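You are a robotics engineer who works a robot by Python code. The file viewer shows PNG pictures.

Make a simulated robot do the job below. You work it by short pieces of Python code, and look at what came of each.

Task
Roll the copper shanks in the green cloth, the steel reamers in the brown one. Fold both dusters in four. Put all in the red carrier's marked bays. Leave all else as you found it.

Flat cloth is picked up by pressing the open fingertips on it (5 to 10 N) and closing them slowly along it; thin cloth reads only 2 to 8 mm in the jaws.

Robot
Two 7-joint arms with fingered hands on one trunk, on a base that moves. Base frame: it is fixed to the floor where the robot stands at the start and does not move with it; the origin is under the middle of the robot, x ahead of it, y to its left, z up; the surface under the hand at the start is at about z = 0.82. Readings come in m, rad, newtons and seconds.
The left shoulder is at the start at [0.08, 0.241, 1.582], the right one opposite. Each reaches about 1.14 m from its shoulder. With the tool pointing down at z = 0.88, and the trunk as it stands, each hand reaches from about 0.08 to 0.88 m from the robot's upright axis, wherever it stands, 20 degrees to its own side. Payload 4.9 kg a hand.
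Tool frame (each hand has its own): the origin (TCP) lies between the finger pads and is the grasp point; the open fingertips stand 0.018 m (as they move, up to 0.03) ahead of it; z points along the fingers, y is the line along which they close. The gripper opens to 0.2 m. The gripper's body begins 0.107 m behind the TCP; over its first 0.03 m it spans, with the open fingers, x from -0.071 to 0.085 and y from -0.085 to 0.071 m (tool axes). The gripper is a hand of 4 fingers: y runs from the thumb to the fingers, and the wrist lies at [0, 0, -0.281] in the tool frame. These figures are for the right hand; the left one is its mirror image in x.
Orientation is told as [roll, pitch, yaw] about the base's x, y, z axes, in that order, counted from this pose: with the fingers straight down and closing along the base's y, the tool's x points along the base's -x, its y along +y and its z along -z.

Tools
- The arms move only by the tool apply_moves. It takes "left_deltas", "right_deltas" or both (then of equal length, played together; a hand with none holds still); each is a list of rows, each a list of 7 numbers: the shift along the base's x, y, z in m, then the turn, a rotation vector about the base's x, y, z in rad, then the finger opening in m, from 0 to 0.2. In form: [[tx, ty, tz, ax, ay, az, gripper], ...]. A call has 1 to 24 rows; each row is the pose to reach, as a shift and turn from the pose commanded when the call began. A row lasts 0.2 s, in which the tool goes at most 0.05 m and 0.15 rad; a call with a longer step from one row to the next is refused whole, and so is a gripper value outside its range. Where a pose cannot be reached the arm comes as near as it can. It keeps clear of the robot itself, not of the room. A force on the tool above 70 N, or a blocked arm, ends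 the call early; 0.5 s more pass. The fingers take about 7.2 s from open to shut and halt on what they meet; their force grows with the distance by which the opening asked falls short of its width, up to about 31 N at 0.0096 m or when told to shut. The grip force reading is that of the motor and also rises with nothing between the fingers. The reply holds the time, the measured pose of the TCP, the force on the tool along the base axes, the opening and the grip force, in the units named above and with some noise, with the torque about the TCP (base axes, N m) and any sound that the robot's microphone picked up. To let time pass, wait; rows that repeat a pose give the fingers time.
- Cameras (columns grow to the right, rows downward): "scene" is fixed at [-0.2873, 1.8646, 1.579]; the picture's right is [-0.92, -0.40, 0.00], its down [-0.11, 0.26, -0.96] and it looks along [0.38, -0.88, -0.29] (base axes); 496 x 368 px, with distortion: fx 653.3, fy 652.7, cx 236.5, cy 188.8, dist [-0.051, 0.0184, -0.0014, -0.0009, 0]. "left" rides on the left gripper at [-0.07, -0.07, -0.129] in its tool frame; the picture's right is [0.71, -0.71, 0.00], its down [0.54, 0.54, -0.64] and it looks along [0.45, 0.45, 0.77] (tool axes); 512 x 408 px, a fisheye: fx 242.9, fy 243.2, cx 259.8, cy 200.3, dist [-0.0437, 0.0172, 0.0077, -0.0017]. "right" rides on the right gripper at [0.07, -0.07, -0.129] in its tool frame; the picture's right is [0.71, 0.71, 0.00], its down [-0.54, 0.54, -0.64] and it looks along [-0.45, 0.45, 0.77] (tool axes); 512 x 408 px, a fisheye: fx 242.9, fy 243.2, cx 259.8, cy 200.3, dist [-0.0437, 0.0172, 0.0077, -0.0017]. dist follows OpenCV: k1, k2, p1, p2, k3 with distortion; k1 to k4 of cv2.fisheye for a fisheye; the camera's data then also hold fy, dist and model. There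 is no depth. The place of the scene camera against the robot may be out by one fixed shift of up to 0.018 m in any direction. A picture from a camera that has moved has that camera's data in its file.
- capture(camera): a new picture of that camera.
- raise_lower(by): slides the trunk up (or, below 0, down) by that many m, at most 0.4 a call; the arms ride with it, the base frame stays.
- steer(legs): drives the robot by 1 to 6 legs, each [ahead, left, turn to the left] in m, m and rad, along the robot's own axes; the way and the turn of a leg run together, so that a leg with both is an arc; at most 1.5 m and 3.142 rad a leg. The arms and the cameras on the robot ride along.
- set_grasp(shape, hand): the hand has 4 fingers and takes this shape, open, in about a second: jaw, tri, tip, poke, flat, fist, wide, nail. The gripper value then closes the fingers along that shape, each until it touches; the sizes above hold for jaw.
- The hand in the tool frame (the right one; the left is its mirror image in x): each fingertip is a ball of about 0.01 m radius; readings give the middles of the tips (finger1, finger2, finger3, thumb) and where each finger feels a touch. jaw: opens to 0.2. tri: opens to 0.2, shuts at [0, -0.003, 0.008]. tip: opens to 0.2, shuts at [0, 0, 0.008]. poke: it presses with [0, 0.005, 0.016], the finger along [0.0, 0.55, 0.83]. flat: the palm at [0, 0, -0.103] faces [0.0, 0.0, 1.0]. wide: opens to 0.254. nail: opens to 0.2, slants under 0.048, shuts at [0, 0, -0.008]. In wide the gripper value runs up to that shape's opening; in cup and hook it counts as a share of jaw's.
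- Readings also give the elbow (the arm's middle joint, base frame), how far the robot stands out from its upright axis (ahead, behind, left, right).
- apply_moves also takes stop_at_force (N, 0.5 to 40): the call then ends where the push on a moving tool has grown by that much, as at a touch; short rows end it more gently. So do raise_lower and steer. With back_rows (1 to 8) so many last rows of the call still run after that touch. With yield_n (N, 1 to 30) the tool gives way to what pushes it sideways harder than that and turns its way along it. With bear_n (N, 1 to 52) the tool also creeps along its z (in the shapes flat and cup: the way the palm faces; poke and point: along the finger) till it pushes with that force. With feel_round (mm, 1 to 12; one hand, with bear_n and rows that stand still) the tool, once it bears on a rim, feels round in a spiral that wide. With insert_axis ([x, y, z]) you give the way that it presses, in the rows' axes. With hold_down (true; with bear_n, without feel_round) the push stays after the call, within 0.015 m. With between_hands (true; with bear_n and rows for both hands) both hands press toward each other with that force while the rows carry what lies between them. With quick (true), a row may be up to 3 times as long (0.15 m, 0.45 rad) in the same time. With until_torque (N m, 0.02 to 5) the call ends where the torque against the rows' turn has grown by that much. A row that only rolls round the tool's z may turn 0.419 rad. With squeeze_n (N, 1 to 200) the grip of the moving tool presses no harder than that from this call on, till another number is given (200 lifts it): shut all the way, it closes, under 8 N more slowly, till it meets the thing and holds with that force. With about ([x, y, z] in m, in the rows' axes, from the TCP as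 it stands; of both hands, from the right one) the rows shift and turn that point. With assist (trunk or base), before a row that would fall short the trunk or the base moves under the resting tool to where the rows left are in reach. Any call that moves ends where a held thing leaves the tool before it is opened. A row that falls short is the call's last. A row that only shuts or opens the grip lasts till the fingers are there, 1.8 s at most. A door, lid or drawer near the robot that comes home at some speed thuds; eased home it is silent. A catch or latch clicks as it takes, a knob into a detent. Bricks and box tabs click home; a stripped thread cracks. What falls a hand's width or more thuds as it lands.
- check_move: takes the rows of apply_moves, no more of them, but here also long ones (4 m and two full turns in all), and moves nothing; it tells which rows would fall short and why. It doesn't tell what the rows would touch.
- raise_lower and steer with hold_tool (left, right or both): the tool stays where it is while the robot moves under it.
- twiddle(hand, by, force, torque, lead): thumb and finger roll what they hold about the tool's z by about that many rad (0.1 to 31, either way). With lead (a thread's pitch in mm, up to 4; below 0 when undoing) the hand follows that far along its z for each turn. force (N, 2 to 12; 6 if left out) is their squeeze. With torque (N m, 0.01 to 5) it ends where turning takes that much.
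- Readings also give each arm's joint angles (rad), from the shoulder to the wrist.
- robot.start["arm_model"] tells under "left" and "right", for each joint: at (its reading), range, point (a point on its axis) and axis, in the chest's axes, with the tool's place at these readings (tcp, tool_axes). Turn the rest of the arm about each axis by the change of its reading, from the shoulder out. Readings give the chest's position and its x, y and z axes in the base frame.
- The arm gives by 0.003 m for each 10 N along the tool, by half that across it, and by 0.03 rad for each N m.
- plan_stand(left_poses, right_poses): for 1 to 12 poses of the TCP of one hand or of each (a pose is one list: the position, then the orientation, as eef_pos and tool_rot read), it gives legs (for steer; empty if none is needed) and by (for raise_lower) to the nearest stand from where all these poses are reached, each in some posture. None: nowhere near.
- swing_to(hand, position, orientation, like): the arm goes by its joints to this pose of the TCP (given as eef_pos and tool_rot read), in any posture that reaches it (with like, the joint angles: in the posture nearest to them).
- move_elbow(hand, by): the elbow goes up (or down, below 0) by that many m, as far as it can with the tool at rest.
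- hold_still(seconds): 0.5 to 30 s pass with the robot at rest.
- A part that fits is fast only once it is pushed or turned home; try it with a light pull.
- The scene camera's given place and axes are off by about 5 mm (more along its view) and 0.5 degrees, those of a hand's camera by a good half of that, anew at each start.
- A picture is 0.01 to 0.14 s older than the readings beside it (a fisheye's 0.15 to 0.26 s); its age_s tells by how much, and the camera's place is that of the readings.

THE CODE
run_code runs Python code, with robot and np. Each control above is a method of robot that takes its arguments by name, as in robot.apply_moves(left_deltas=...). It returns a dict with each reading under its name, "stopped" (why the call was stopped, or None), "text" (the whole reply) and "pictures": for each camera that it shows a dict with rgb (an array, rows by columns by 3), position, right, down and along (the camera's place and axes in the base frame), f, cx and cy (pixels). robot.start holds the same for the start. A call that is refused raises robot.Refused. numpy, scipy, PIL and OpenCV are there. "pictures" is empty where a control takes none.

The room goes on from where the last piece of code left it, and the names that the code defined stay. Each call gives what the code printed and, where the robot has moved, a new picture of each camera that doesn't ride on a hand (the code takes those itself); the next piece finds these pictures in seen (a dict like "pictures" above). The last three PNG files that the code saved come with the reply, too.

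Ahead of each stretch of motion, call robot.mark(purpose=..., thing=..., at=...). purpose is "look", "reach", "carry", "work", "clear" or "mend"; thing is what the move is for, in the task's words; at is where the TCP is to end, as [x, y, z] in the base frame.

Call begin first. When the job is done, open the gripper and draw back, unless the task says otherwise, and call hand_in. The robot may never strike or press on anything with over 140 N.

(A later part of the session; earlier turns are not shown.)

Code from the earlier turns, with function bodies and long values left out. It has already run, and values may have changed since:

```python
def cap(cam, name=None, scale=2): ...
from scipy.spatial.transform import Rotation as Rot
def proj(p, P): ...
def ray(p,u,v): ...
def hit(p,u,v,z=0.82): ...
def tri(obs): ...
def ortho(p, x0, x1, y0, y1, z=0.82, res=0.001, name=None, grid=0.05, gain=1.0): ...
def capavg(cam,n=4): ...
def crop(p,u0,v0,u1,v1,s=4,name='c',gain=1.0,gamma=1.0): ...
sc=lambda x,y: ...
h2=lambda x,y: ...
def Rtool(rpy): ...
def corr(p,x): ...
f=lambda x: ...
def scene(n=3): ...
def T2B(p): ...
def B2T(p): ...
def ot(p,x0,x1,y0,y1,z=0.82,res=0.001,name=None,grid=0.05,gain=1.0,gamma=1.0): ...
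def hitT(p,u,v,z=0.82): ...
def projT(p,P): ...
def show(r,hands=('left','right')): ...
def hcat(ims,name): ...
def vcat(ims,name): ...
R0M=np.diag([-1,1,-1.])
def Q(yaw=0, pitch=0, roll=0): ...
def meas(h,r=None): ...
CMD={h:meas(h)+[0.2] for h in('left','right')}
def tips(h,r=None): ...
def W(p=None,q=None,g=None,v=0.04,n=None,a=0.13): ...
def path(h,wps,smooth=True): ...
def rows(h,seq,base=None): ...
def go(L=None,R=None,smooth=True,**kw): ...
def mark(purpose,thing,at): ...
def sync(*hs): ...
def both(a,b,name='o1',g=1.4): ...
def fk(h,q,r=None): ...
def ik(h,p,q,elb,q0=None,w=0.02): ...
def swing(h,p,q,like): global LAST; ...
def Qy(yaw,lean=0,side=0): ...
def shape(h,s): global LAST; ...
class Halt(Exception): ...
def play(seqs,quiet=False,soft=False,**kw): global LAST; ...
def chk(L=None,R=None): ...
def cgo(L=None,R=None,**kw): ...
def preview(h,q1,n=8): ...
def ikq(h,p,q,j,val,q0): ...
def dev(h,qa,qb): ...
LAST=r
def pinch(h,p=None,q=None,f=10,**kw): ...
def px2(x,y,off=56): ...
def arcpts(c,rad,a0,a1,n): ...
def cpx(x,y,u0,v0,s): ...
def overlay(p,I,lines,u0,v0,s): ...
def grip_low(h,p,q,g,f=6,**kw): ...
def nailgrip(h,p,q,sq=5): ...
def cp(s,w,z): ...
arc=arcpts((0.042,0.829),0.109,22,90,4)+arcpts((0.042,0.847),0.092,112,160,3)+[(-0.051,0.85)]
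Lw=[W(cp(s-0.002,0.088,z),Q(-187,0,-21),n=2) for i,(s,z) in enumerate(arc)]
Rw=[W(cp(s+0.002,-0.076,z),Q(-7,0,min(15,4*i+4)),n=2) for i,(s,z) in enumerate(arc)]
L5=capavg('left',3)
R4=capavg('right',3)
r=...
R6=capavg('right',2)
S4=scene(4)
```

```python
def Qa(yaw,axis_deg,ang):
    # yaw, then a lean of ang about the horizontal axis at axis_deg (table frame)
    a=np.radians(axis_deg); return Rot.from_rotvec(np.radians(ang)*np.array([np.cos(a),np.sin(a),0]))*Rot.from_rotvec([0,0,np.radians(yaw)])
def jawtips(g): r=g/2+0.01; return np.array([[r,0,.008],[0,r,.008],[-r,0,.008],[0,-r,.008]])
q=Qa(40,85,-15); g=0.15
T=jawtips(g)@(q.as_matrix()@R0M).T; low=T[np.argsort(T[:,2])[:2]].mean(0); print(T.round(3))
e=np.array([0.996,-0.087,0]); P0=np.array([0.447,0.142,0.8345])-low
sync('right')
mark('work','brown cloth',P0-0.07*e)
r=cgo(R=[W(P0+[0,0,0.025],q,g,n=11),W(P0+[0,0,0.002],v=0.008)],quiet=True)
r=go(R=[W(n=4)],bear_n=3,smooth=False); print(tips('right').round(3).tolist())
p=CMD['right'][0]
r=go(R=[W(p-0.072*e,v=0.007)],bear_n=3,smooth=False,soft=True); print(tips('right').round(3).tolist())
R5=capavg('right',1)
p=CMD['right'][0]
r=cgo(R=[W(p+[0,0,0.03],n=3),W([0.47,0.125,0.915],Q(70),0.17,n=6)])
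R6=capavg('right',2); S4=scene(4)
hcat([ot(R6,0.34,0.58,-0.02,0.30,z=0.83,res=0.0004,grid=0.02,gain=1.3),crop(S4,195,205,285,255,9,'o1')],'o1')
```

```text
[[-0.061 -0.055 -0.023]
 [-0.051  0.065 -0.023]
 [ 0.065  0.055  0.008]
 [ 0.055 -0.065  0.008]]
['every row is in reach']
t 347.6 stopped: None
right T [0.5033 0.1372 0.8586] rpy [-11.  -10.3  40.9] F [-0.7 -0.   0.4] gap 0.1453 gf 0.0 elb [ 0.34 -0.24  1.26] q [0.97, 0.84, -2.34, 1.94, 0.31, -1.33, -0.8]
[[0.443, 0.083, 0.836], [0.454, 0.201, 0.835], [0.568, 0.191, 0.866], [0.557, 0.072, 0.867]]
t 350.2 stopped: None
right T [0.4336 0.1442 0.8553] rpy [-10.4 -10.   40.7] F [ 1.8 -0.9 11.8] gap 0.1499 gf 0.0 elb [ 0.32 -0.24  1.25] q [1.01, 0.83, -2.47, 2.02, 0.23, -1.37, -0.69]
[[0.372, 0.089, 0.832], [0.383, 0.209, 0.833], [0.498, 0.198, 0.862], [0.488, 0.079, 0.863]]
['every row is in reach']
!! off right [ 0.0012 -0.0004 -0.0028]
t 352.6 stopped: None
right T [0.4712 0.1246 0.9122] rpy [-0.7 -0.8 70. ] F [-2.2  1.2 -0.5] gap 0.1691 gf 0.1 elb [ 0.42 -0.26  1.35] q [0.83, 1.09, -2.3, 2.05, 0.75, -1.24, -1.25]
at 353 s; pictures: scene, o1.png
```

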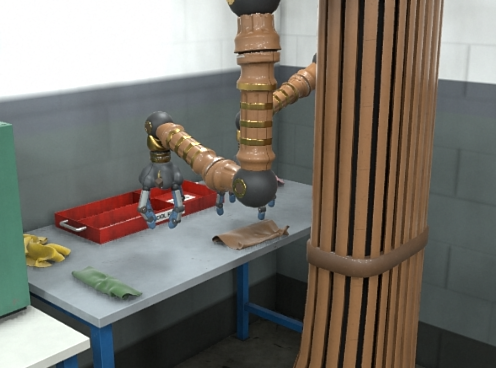

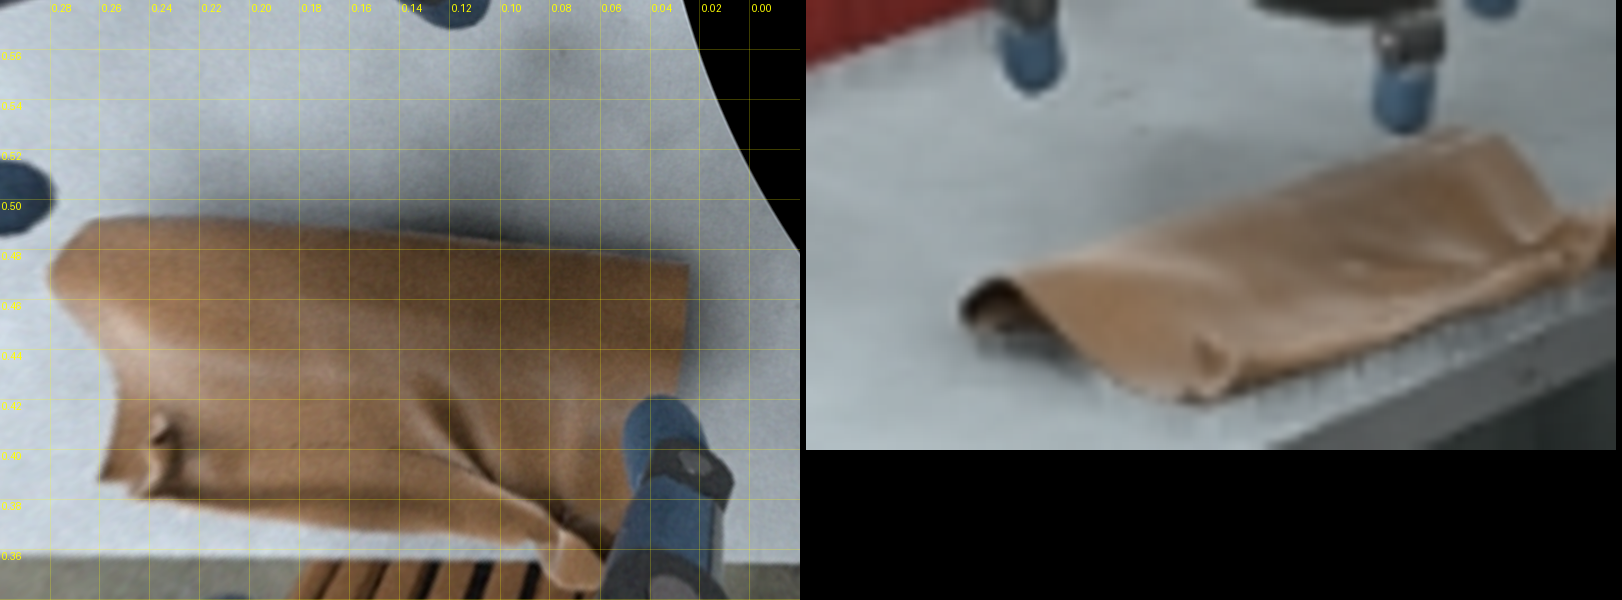

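```python
mark('reach','brown cloth',[0.466,0.145,0.829])
shape('right','nail'); sync('right')
r=cgo(R=[W([0.466,0.145,0.875],Q(85),0.048,n=24)],squeeze_n=15)
r=go(R=[W([0.466,0.145,0.862],n=2)],quiet=True); print(r['right_fingertips'])
R6=capavg('right',2)
hcat([crop(R6,56,0,456,330,2,'o1',1.4),ot(R6,0.34,0.58,-0.02,0.30,z=0.833,res=0.0004,grid=0.02,gain=1.4)],'o1')
chk(R=[W([0.466,0.145,0.89]),W([0.52,-0.31,0.885],Q(90)),W([0.42,-0.31,0.83])])
```

```text
['every row is in reach']
t 358.8 stopped: None
right T [0.4656 0.1452 0.8752] rpy [ 0.2  0.1 85.1] F [ 0.5 -0.   0.7] gap 0.0505 gf 7.5 elb [ 0.45 -0.22  1.35] q [0.72, 1.08, -2.33, 1.95, 0.77, -1.17, -1.46]
[[0.1458, -0.0002, -0.0129], [0.0001, 0.0325, -0.0084], [-0.1457, 0.0001, -0.013], [0.0, -0.0337, -0.0077]]
['every row is in reach']
at 360 s; pictures: scene, o1.png
```

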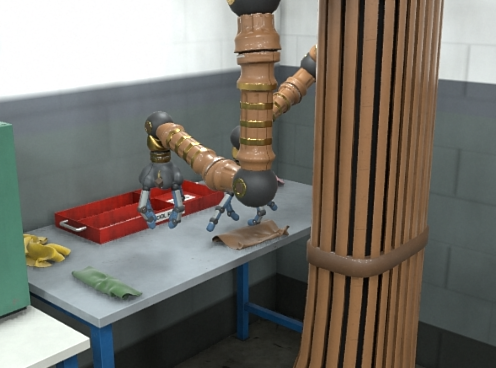

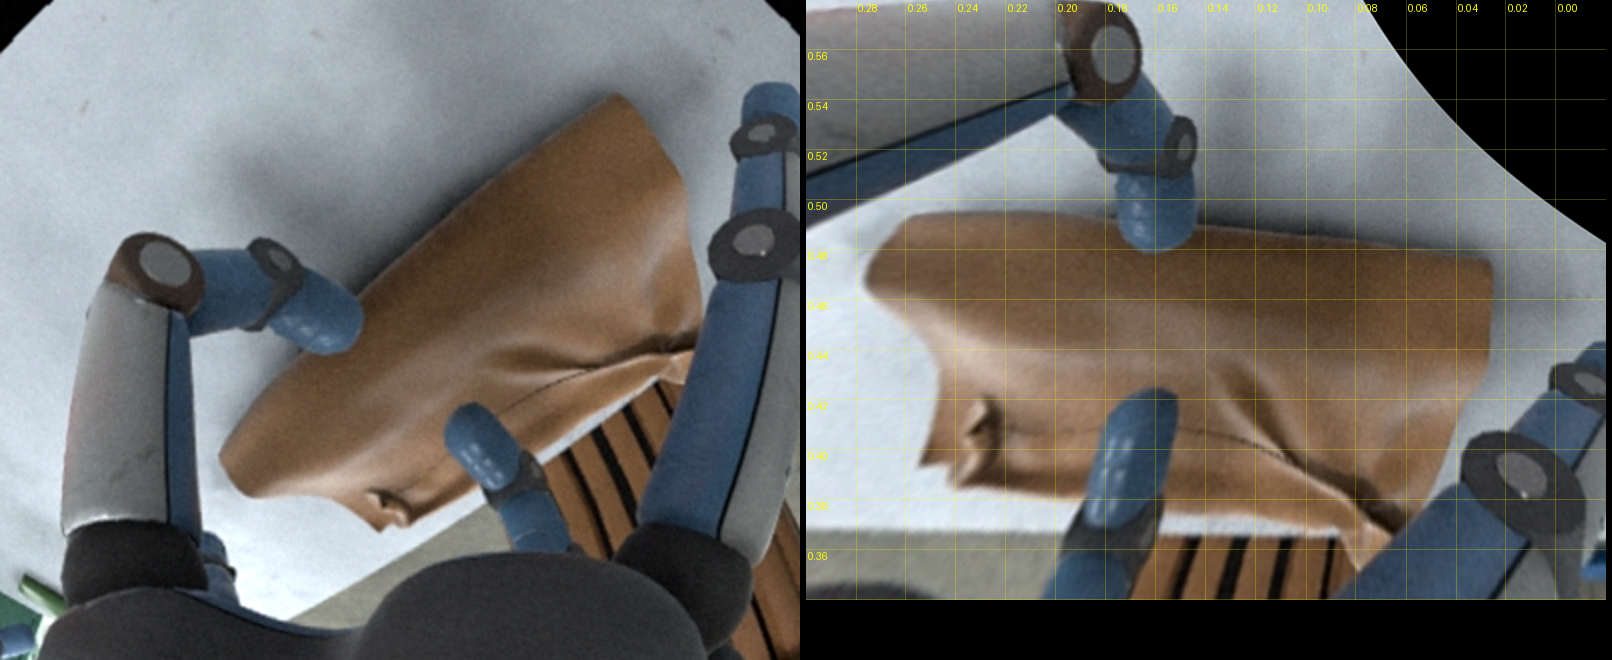

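```python
sync('right')
r=go(R=[W([0.467,0.145,0.831],v=0.008)],quiet=True)
r=go(R=[W(n=6)],bear_n=6,smooth=False)
print(tips('right').round(4).tolist(),r.get('right_touch'))
r=go(R=[W(g=0.0),W(n=3)],bear_n=6,smooth=False,soft=True)
print(tips('right').round(4).tolist(),r.get('right_touch'))
R5=capavg('right',1)
CMD['right'][0]=CMD['right'][0]-[0,0,0.0025]
mark('carry','brown cloth',[0.467,0.145,0.855])
r=go(R=[W([0.467,0.145,0.853],v=0.004),W(n=1)],soft=True); print(tips('right').round(4).tolist(),r.get('right_touch'))
R6=capavg('right',1); S4=scene(3)
both(R5,R6)
crop(S4,195,195,295,255,9,'o2')
```

```text
t 362.4 stopped: None
right T [0.4671 0.1448 0.8257] rpy [ 0.2  0.1 85. ] F [-1.4  0.9  1.3] gap 0.0478 gf 0.0 elb [ 0.44 -0.21  1.32] q [0.7, 1.02, -2.36, 1.83, 0.74, -1.1, -1.48]
[[0.4547, -0.0005, 0.8389], [0.4347, 0.1475, 0.8342], [0.4797, 0.2899, 0.8384], [0.5007, 0.1419, 0.8333]] None
t 364.5 stopped: None
right T [0.4676 0.1456 0.8269] rpy [ 0.2  0.1 85. ] F [-1.6  1.3  9.5] gap 0.0307 gf 14.4 elb [ 0.44 -0.21  1.32] q [0.7, 1.02, -2.36, 1.83, 0.74, -1.1, -1.48]
[[0.4569, 0.0164, 0.8283], [0.4425, 0.1474, 0.8353], [0.4791, 0.2755, 0.8275], [0.4932, 0.1432, 0.834]] [[0.1305, 0.0, 0.0071], None, [-0.1296, 0.0004, 0.0073], [0.0, -0.0169, -0.005]]
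t 366.7 stopped: None
right T [0.4669 0.1447 0.853 ] rpy [ 0.2  0.1 85. ] F [-0.6  2.6 -1.2] gap 0.0078 gf 14.8 elb [ 0.44 -0.22  1.34] q [0.71, 1.06, -2.35, 1.89, 0.76, -1.14, -1.46]
[[0.4573, 0.0292, 0.8468], [0.4587, 0.146, 0.8662], [0.4779, 0.2601, 0.8476], [0.4784, 0.1432, 0.8631]] None
at 367 s; pictures: scene, o1.png, o2.png
```

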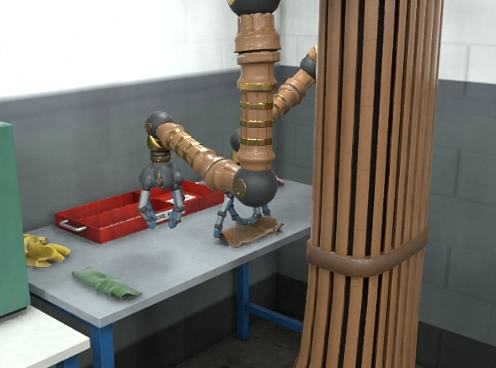

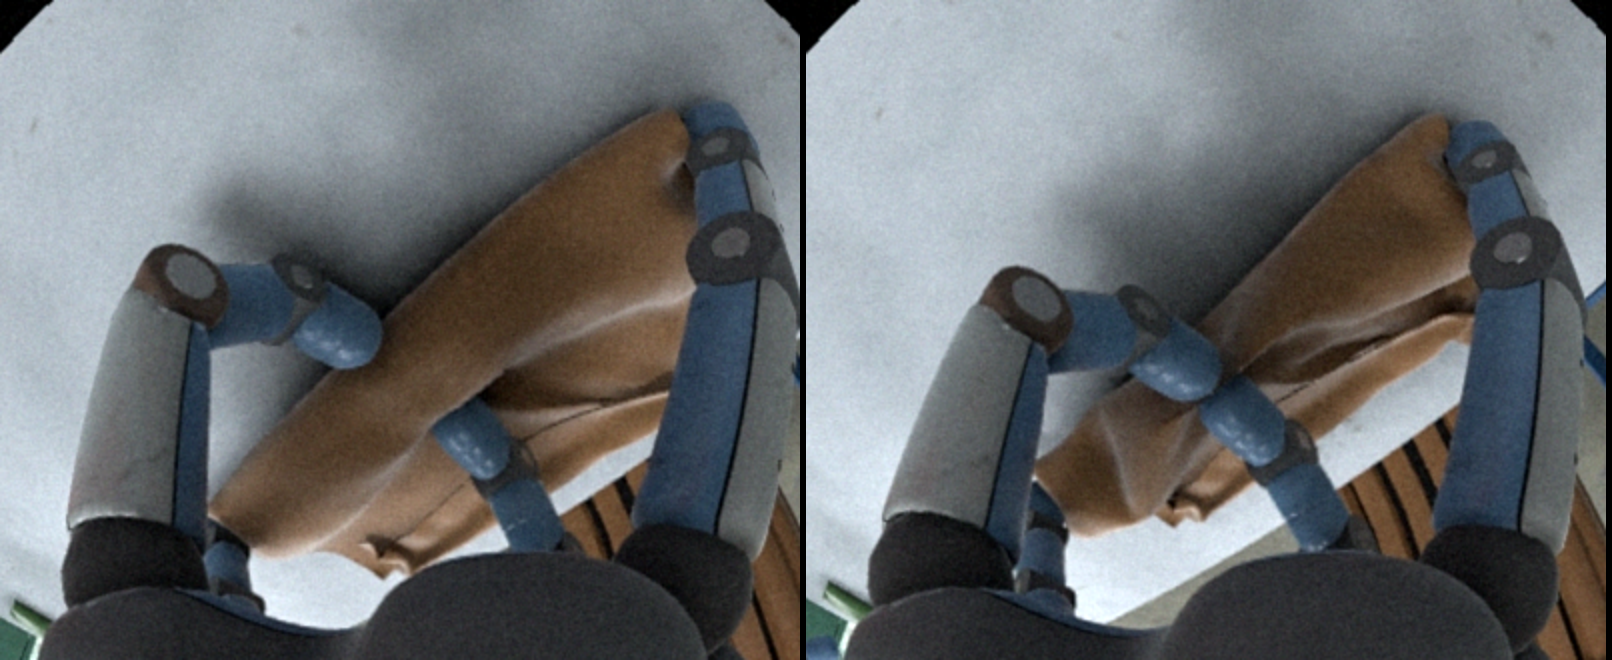

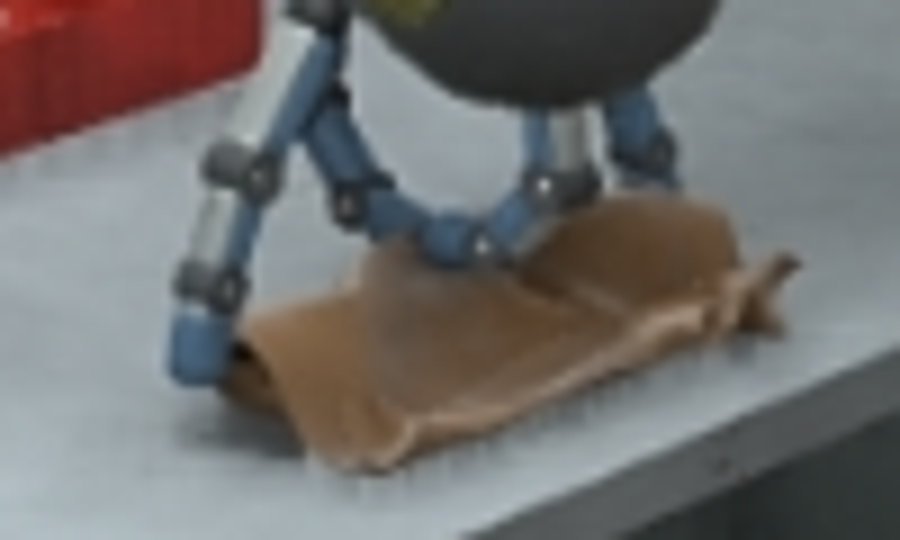

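```python
sync('right')
mark('mend','brown cloth',[0.467,0.145,0.91])
r=go(R=[W([0.467,0.145,0.846],n=2),W([0.467,0.145,0.848],g=0.046,n=6),W([0.467,0.145,0.91],Q(75),g=0.06,n=5)],soft=True)
R6=capavg('right',3); S4=scene(4)
hcat([ot(R6,0.34,0.58,-0.02,0.30,z=0.833,res=0.0004,grid=0.02,gain=1.4),crop(S4,195,205,295,260,8,'o1')],'o1')
```

```text
t 370.9 stopped: None
right T [0.4667 0.1443 0.9103] rpy [-0.1  0.  75.3] F [-1.6  1.1 -0.9] gap 0.0574 gf 0.0 elb [ 0.44 -0.24  1.35] q [0.76, 1.09, -2.28, 2.03, 0.78, -1.25, -1.3]
at 371 s; pictures: scene, o1.png
```

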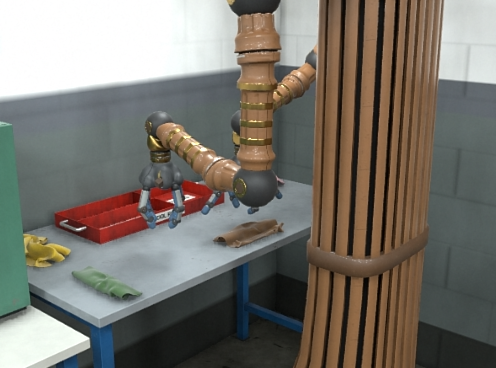

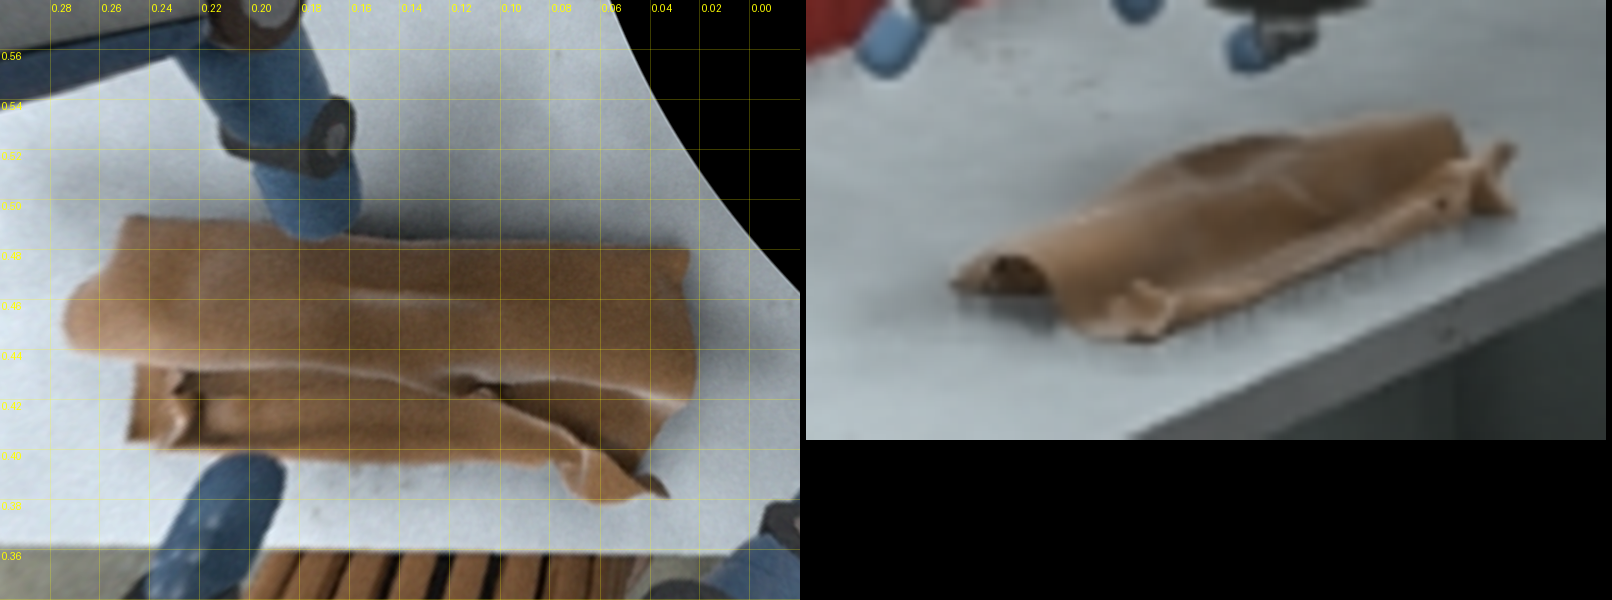

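```python
mark('work','brown cloth',[0.55,0.14,0.87])
shape('right','jaw'); sync('right')
q=Qa(42,87,-14); g=0.09
T=jawtips(g)@(q.as_matrix()@R0M).T; low=T[np.argsort(T[:,2])[:2]].mean(0)
e=np.array([0.9986,-0.052,0]); P0=np.array([0.452,0.142,0.850])-low
r=cgo(R=[W(P0+[0,0,0.03],q,g,n=19),W(P0+[0,0,0.002],v=0.007)],quiet=True,squeeze_n=200)
r=go(R=[W(n=8)],bear_n=4,smooth=False); print(tips('right').round(3).tolist(),r.get('right_touch'))
R5=capavg('right',1)
p=CMD['right'][0]
r=go(R=[W(p+0.035*e,v=0.004)],bear_n=4,smooth=False,soft=True); print(tips('right').round(3).tolist(),r.get('right_touch'))
R6=capavg('right',1); S4=scene(3)
both(R5,R6)
hcat([ot(R6,0.36,0.60,-0.02,0.30,z=0.833,res=0.0004,grid=0.02,gain=1.4),crop(S4,190,200,290,255,8,'o2')],'o2')
```

```text
['every row is in reach']
t 379.0 stopped: None
right T [0.489  0.1402 0.8663] rpy [-9.9 -9.5 42.6] F [0.  1.6 2.7] gap 0.0899 gf 0.1 elb [ 0.35 -0.24  1.27] q [0.95, 0.87, -2.35, 1.98, 0.35, -1.32, -0.78]
[[0.451, 0.104, 0.85], [0.456, 0.18, 0.849], [0.53, 0.177, 0.868], [0.526, 0.099, 0.868]] None
t 381.2 stopped: None
right T [0.5238 0.1375 0.8655] rpy [-10.   -9.5  42.6] F [-3.   1.6  0.9] gap 0.0899 gf 0.1 elb [ 0.36 -0.24  1.28] q [0.92, 0.89, -2.29, 1.92, 0.4, -1.3, -0.83]
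[[0.486, 0.101, 0.849], [0.491, 0.178, 0.848], [0.565, 0.174, 0.867], [0.561, 0.096, 0.868]] None
at 381 s; pictures: scene, o1.png, o2.png
```

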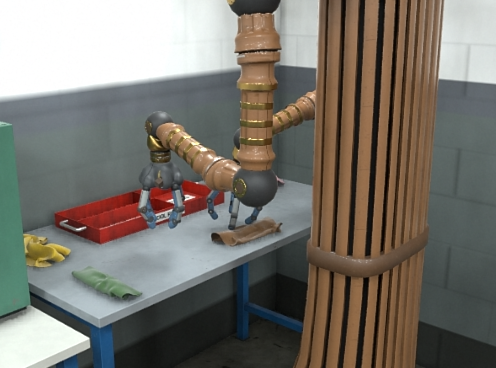

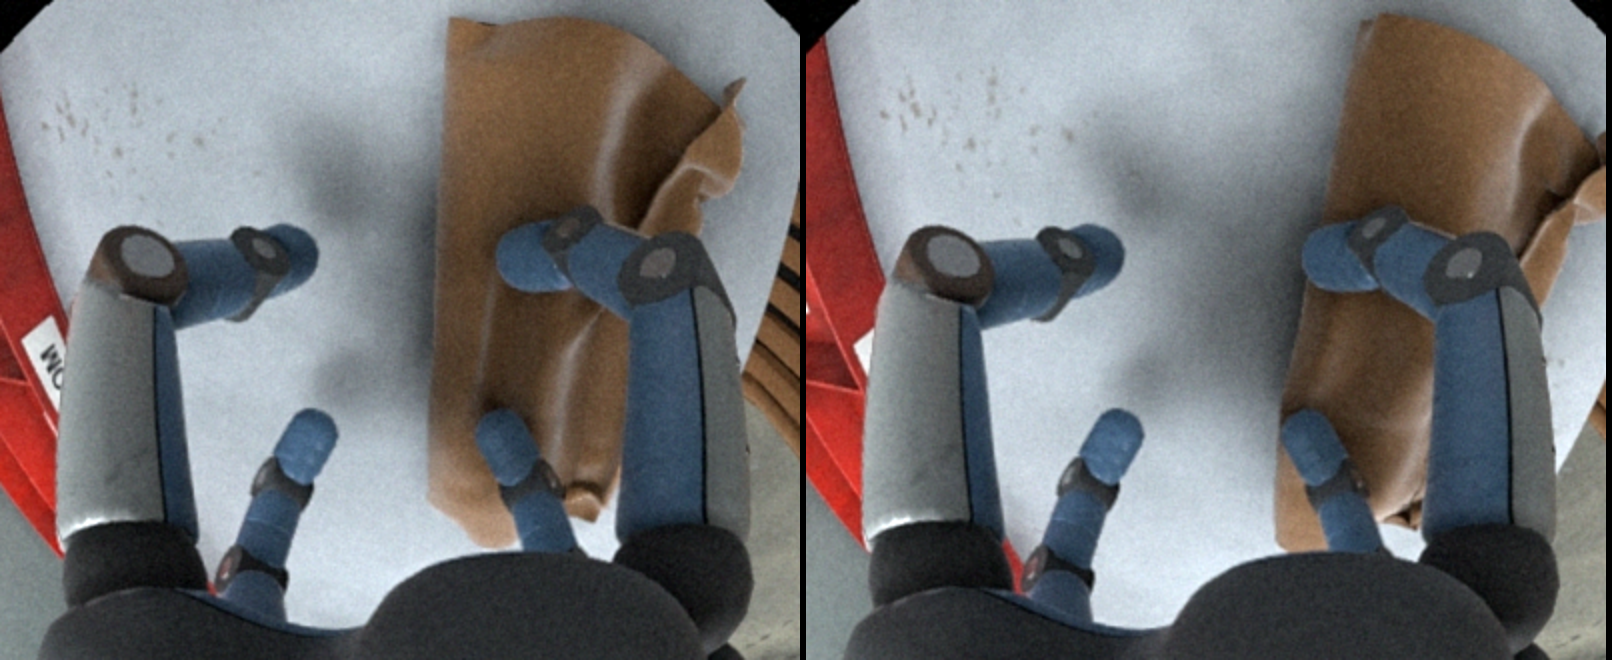

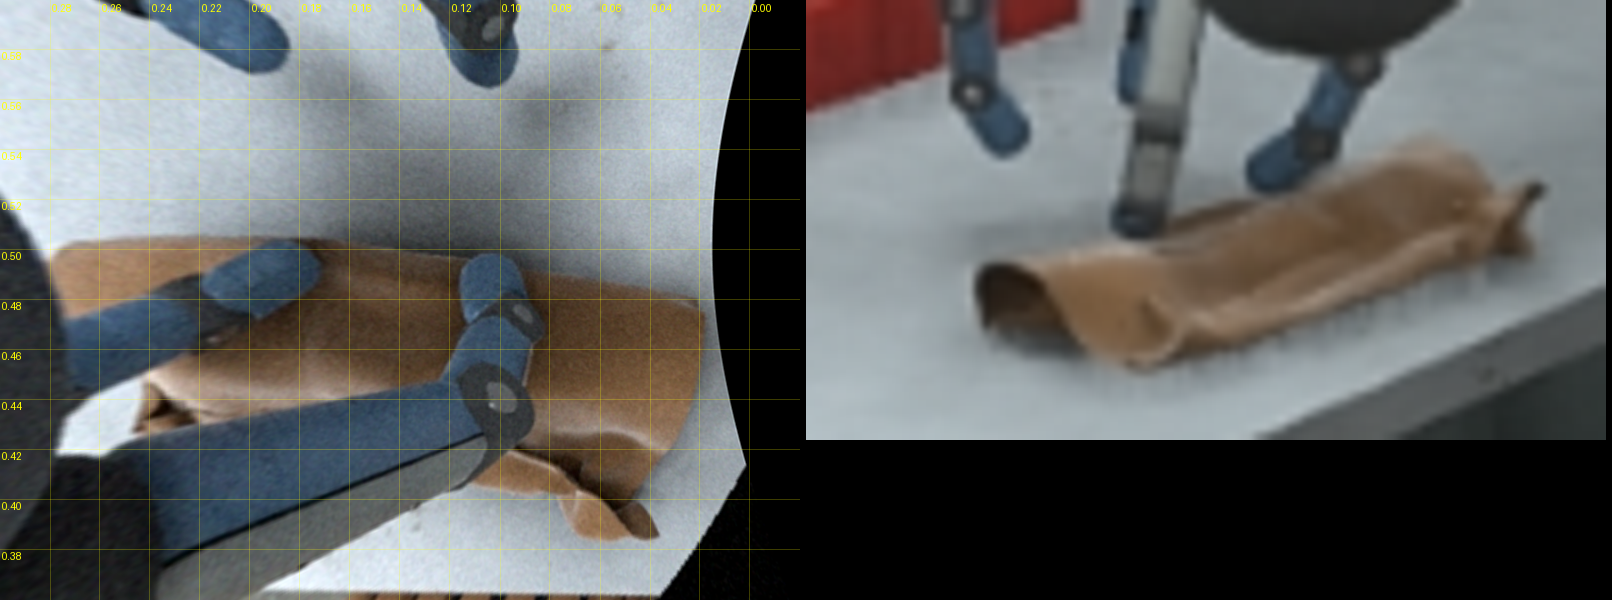

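```python
sync()
mark('look','brown cloth',[0.485,0.33,0.897])
Lw=[W([0.485,0.33,0.90],Qa(-225,0,-42),0.17,n=20)]
q=Qa(40,85,-14)
T=jawtips(0.09)@(q.as_matrix()@R0M).T; low=T[np.argsort(T[:,2])[:2]].mean(0)
Rw=[W(CMD['right'][0]+[0,0,0.022],n=3),W(np.array([0.458,0.142,0.872])-low,q,n=4)]
print((jawtips(0.17)@(Lw[0]['q'].as_matrix()@R0M).T+Lw[0]['p']).round(3))
r=cgo(Lw,Rw)
L6=capavg('left',4)
uv=projT(L6,[0.475,0.26,0.835]); print(uv)
hcat([crop(L6,56,0,456,330,2,'o1',1.4),crop(L6,int(uv[0])-65,int(uv[1])-50,int(uv[0])+65,int(uv[1])+50,6,'o1',1.6,0.7)],'o1')
```

```text
[[0.552 0.275 0.939]
 [0.418 0.275 0.939]
 [0.418 0.375 0.849]
 [0.552 0.375 0.849]]
['every row is in reach']
t 385.7 stopped: None
left T [0.4849 0.3301 0.9   ] rpy [ 32.5  28.  143.3] F [-3.8  0.7 -0.1] gap 0.1685 gf 0.0 elb [0.07 0.53 1.14] q [-0.38, -0.27, 0.36, 1.85, 0.82, -1.56, -2.31]
right T [0.4937 0.1401 0.8893] rpy [-10.1 -10.1  40.8] F [-1.3  0.6  1.2] gap 0.0899 gf 0.0 elb [ 0.35 -0.25  1.28] q [0.95, 0.89, -2.33, 2.03, 0.36, -1.37, -0.75]
[250.72675905 139.6210386 ]
at 386 s; pictures: scene, o1.png
```

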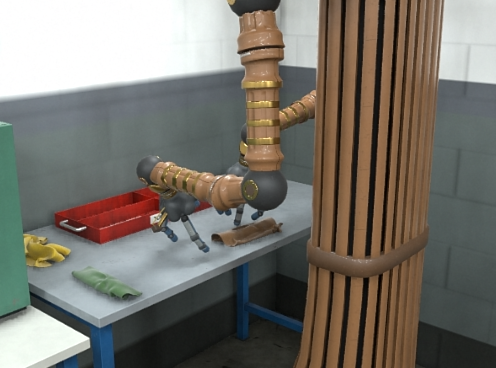

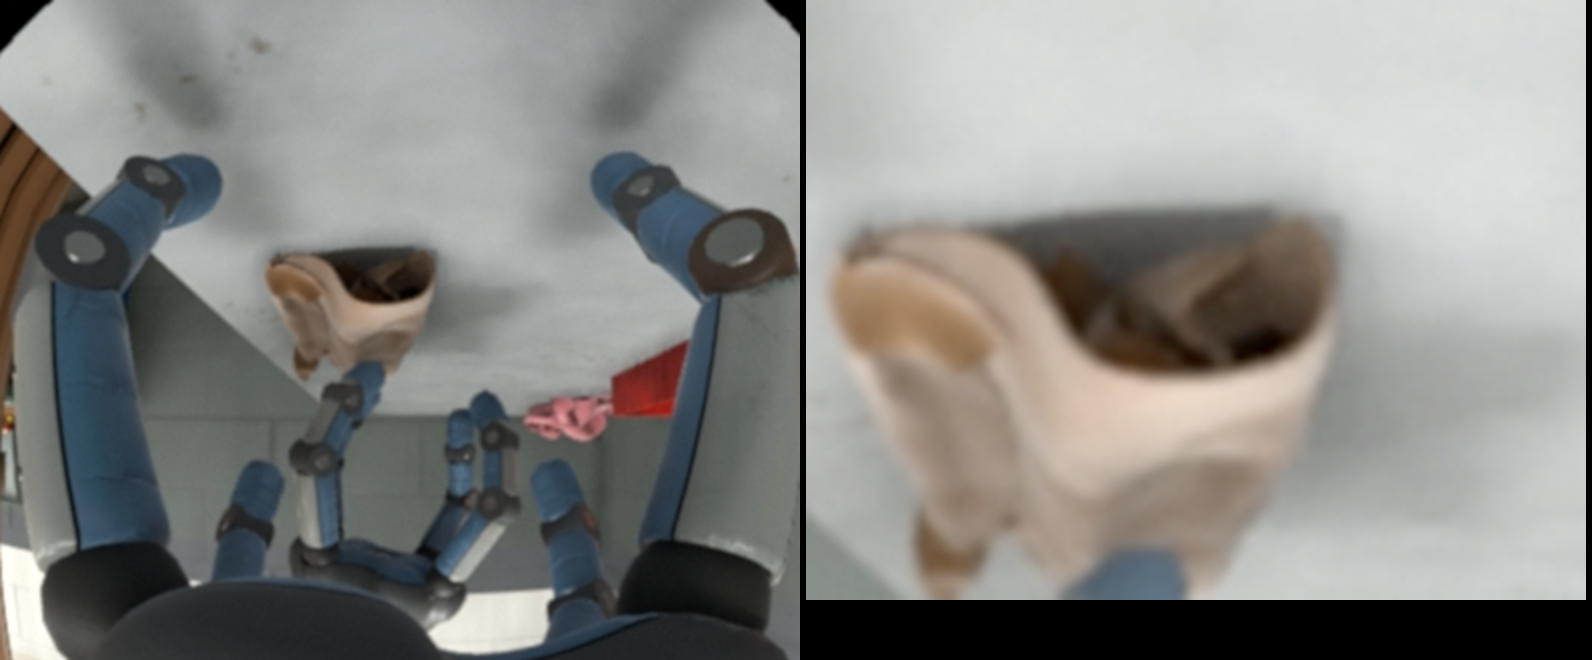

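```python
def side_view(name='o1',n=2):
    L=capavg('left',n); return crop(L,160,95,360,215,4,name,1.3,0.8).rotate(180)
def stroke(u0,v0,length,ang=-4,z=0.8445,zend=0.842,g=0.09,side=1.5,views=None):
    q=Rot.from_rotvec([np.radians(side),0,0])*Qa(45+ang,90+ang,-14)
    T=jawtips(g)@(q.as_matrix()@R0M).T; low=T[np.argsort(T[:,2])[:2]].mean(0)
    e=np.array([np.cos(np.radians(ang)),np.sin(np.radians(ang)),0]); P=np.array([u0,v0,z])-low
    r=go(R=[W(P+[-0.002,0,0.02],q,g,v=0.02),W(P,v=0.006)],quiet=True)
    print('down',B2T(r['right_wrist_force']).round(1),tips('right')[:2].round(3).tolist(),r.get('right_touch'))
    if views is not None: views.append(side_view())
    r=go(R=[W(P+0.7*length*e,v=0.006),W(P+length*e+[0,0,zend-z],v=0.006)],quiet=True,soft=True)
    print('end',B2T(r['right_wrist_force']).round(1),tips('right')[:2].round(3).tolist(),r.get('right_touch'))
    if views is not None: views.append(side_view())
mark('work','brown cloth',[0.55,0.138,0.86])
sync('right'); V=[]
stroke(0.463,0.142,0.05,views=V)
R6=capavg('right',1)
hcat(V,'o1'); hcat([crop(R6,56,0,456,330,2,'o2',1.4),ot(R6,0.38,0.62,-0.02,0.30,z=0.833,res=0.0004,grid=0.02,gain=1.4)],'o2')
```

```text
down [-1.6 -1.5  7. ] [[0.461, 0.102, 0.845], [0.466, 0.179, 0.847]] [[0.0536, 0.005, 0.0194], None, None, None]
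end [-3.1 -1.   1.1] [[0.511, 0.099, 0.841], [0.515, 0.176, 0.844]] None
at 390 s; pictures: scene, o1.png, o2.png
```

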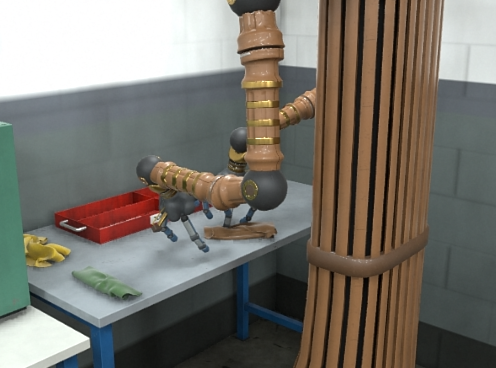

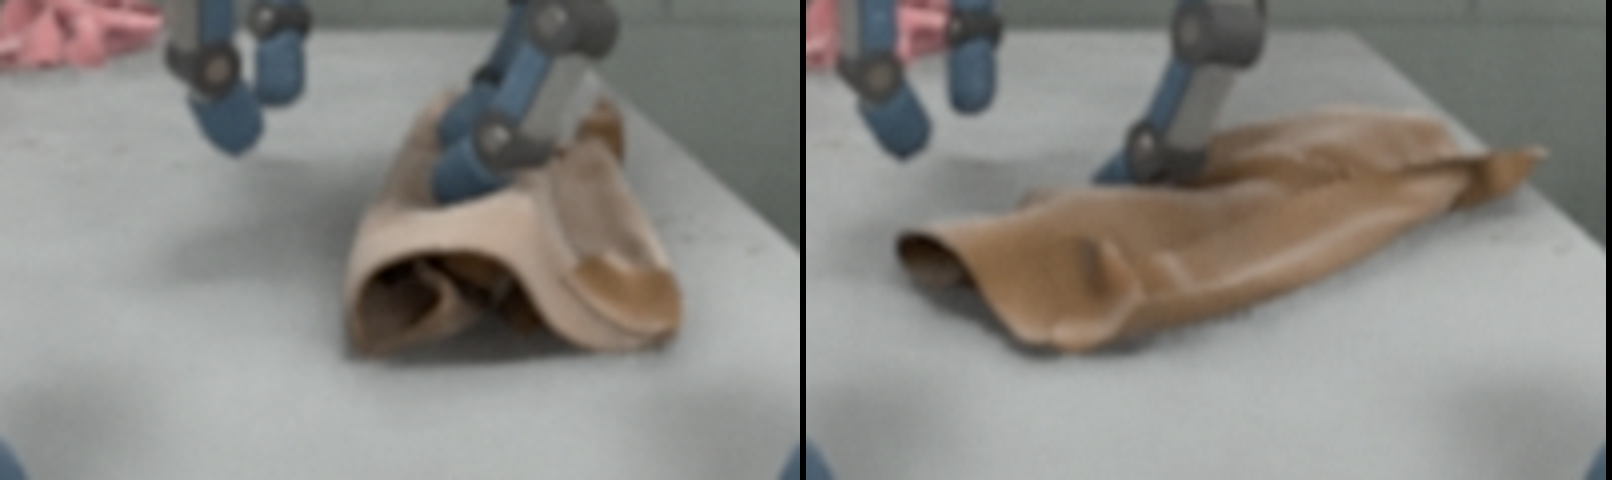

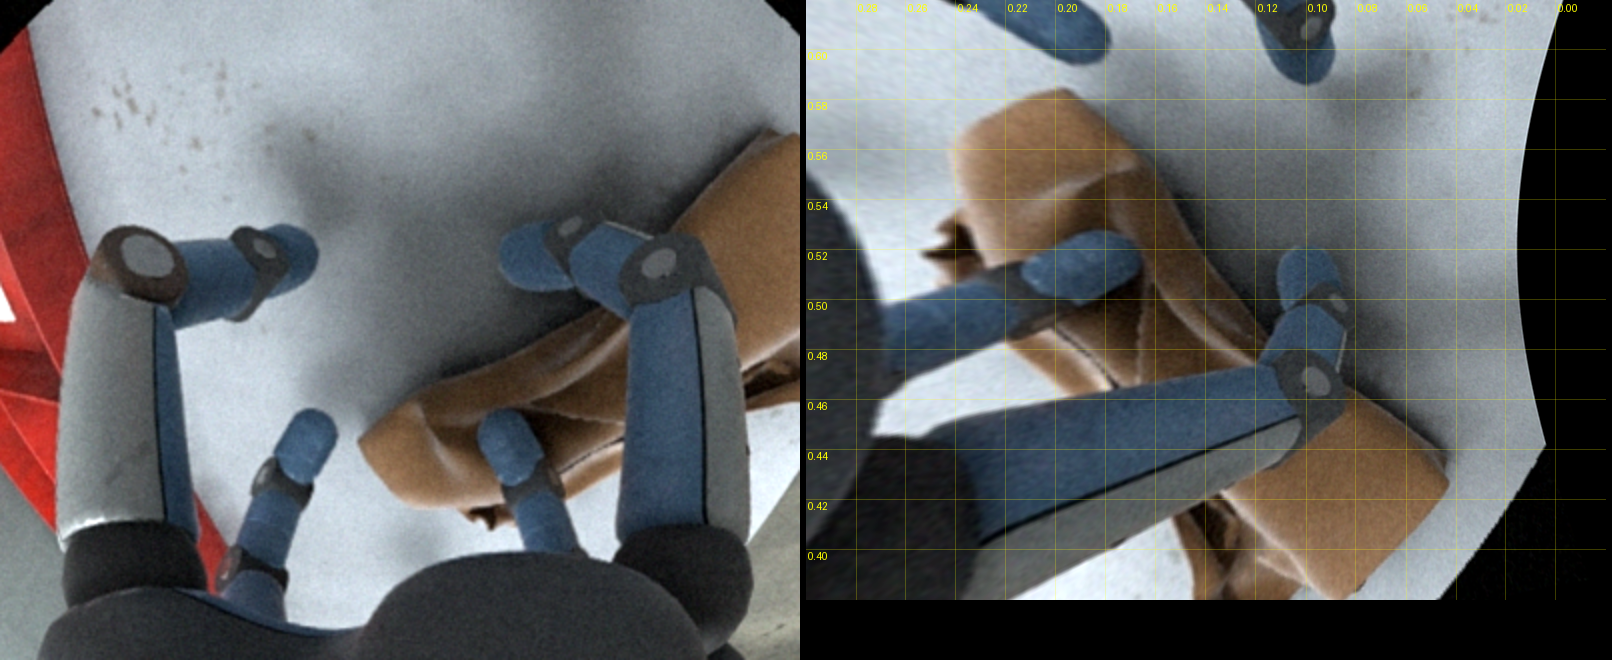

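```python
sync()
mark('mend','brown cloth',[0.43,0.07,0.915])
r=cgo(L=[W(n=3),W([0.575,0.26,0.92],Q(-265),0.09,n=15)],R=[W(CMD['right'][0]+[0,0,0.03],n=3),W([0.43,0.06,0.92],Q(0),0.09,n=12)])
L6=capavg('left',2); R6=capavg('right',2); S4=scene(4)
hcat([ot(L6,0.34,0.64,0.0,0.30,z=0.833,res=0.0004,grid=0.02,gain=1.4),ot(R6,0.34,0.64,0.0,0.30,z=0.833,res=0.0004,grid=0.02,gain=1.4)],'o1')
crop(S4,190,205,300,255,10,'o2')
```

```text
['every row is in reach']
t 393.7 stopped: None
left T [0.5747 0.2594 0.9193] rpy [-0.1 -0.1 95.3] F [ 1.8  0.5 -0.3] gap 0.0867 gf 0.1 elb [0.2  0.45 1.14] q [-0.65, 0.08, 0.18, 1.74, -0.02, -1.82, -2.58]
right T [0.4299 0.0592 0.9196] rpy [ 0.  -0.1  0.3] F [0.1 1.1 0.7] gap 0.0902 gf 0.1 elb [ 0.24 -0.3   1.27] q [1.34, 0.87, -2.34, 2.16, 0.58, -1.48, -0.41]
at 394 s; pictures: scene, o1.png, o2.png
```

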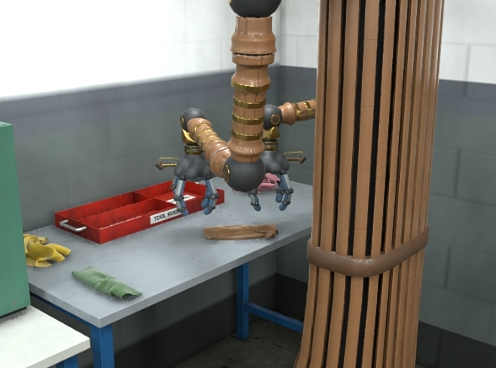

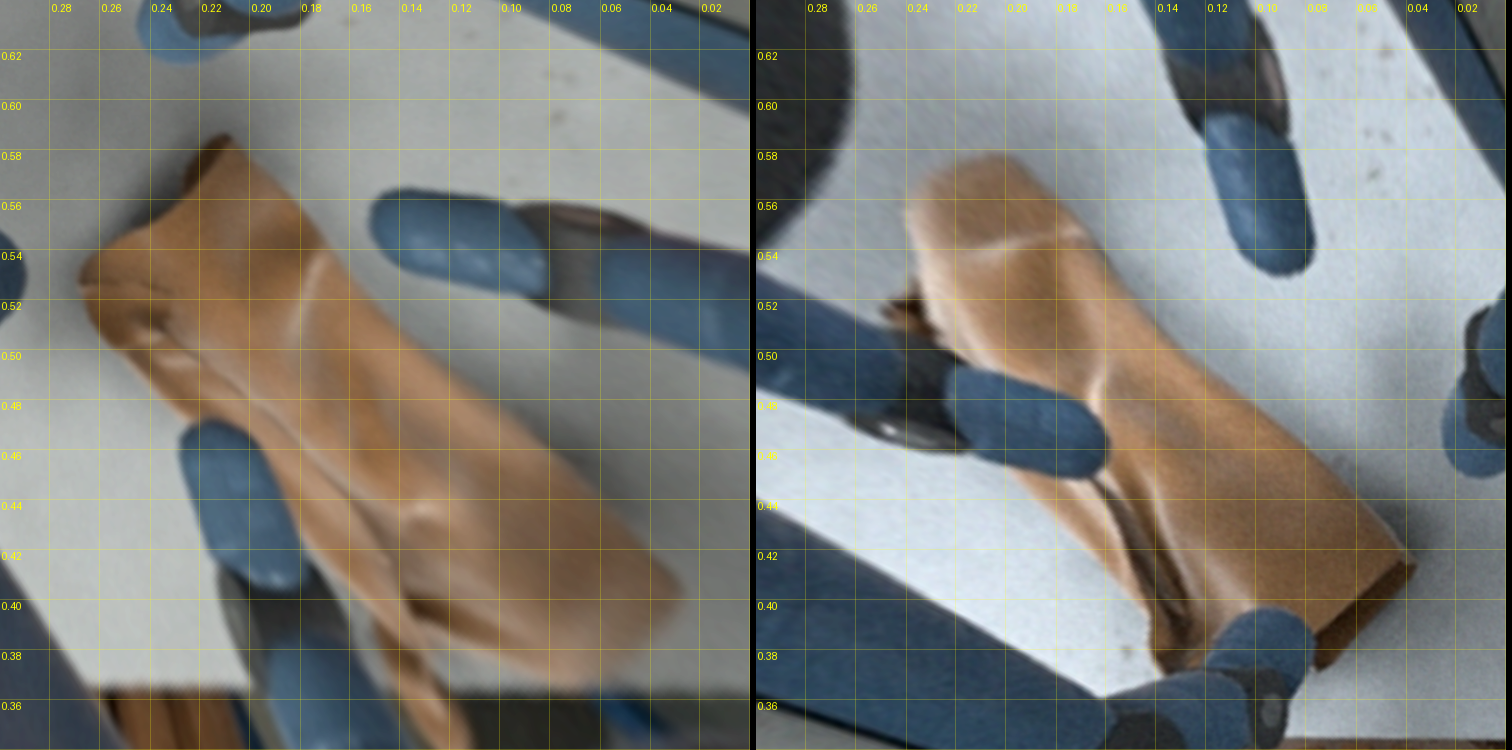

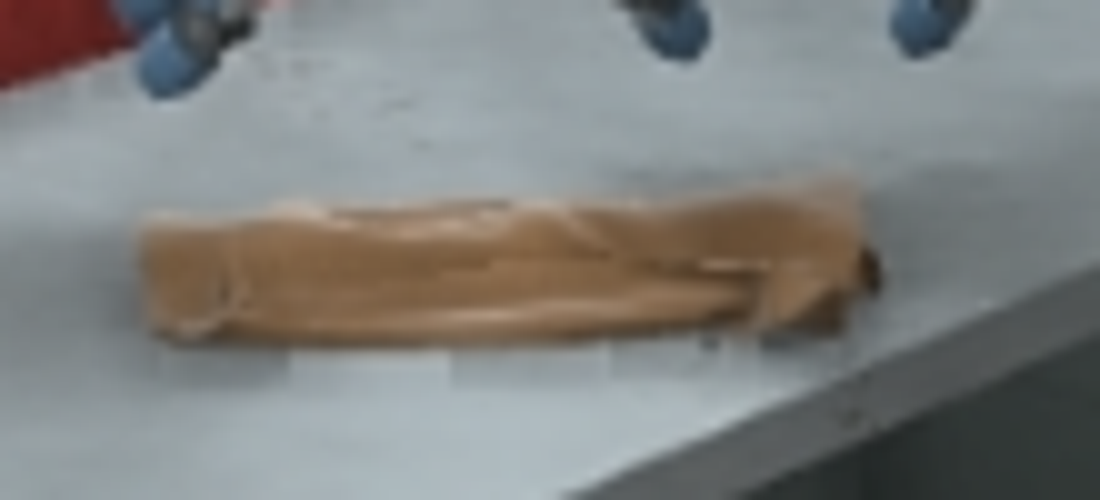

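```python
pl=capavg('left',4); pr=capavg('right',4); ps=scene(4)
a=ot(pl,0.30,0.68,-0.05,0.35,z=0.83,res=0.0006,name='ol',gain=1.3)
b=ot(pr,0.30,0.68,-0.05,0.35,z=0.83,res=0.0006,name='or',gain=1.3)
hcat([a,b],'o2')
both(pl,pr,'bb',0.8)
crop(ps,0,60,496,368,2,'sc')
show(LAST)
```

```text
t 393.7 stopped: None
left T [0.5747 0.2594 0.9193] rpy [-0.1 -0.1 95.3] F [ 1.8  0.5 -0.3] gap 0.0867 gf 0.1 elb [0.2  0.45 1.14] q [-0.65, 0.08, 0.18, 1.74, -0.02, -1.82, -2.58]
right T [0.4299 0.0592 0.9196] rpy [ 0.  -0.1  0.3] F [0.1 1.1 0.7] gap 0.0902 gf 0.1 elb [ 0.24 -0.3   1.27] q [1.34, 0.87, -2.34, 2.16, 0.58, -1.48, -0.41]
at 394 s; pictures: o2.png, bb.png, sc.png
```

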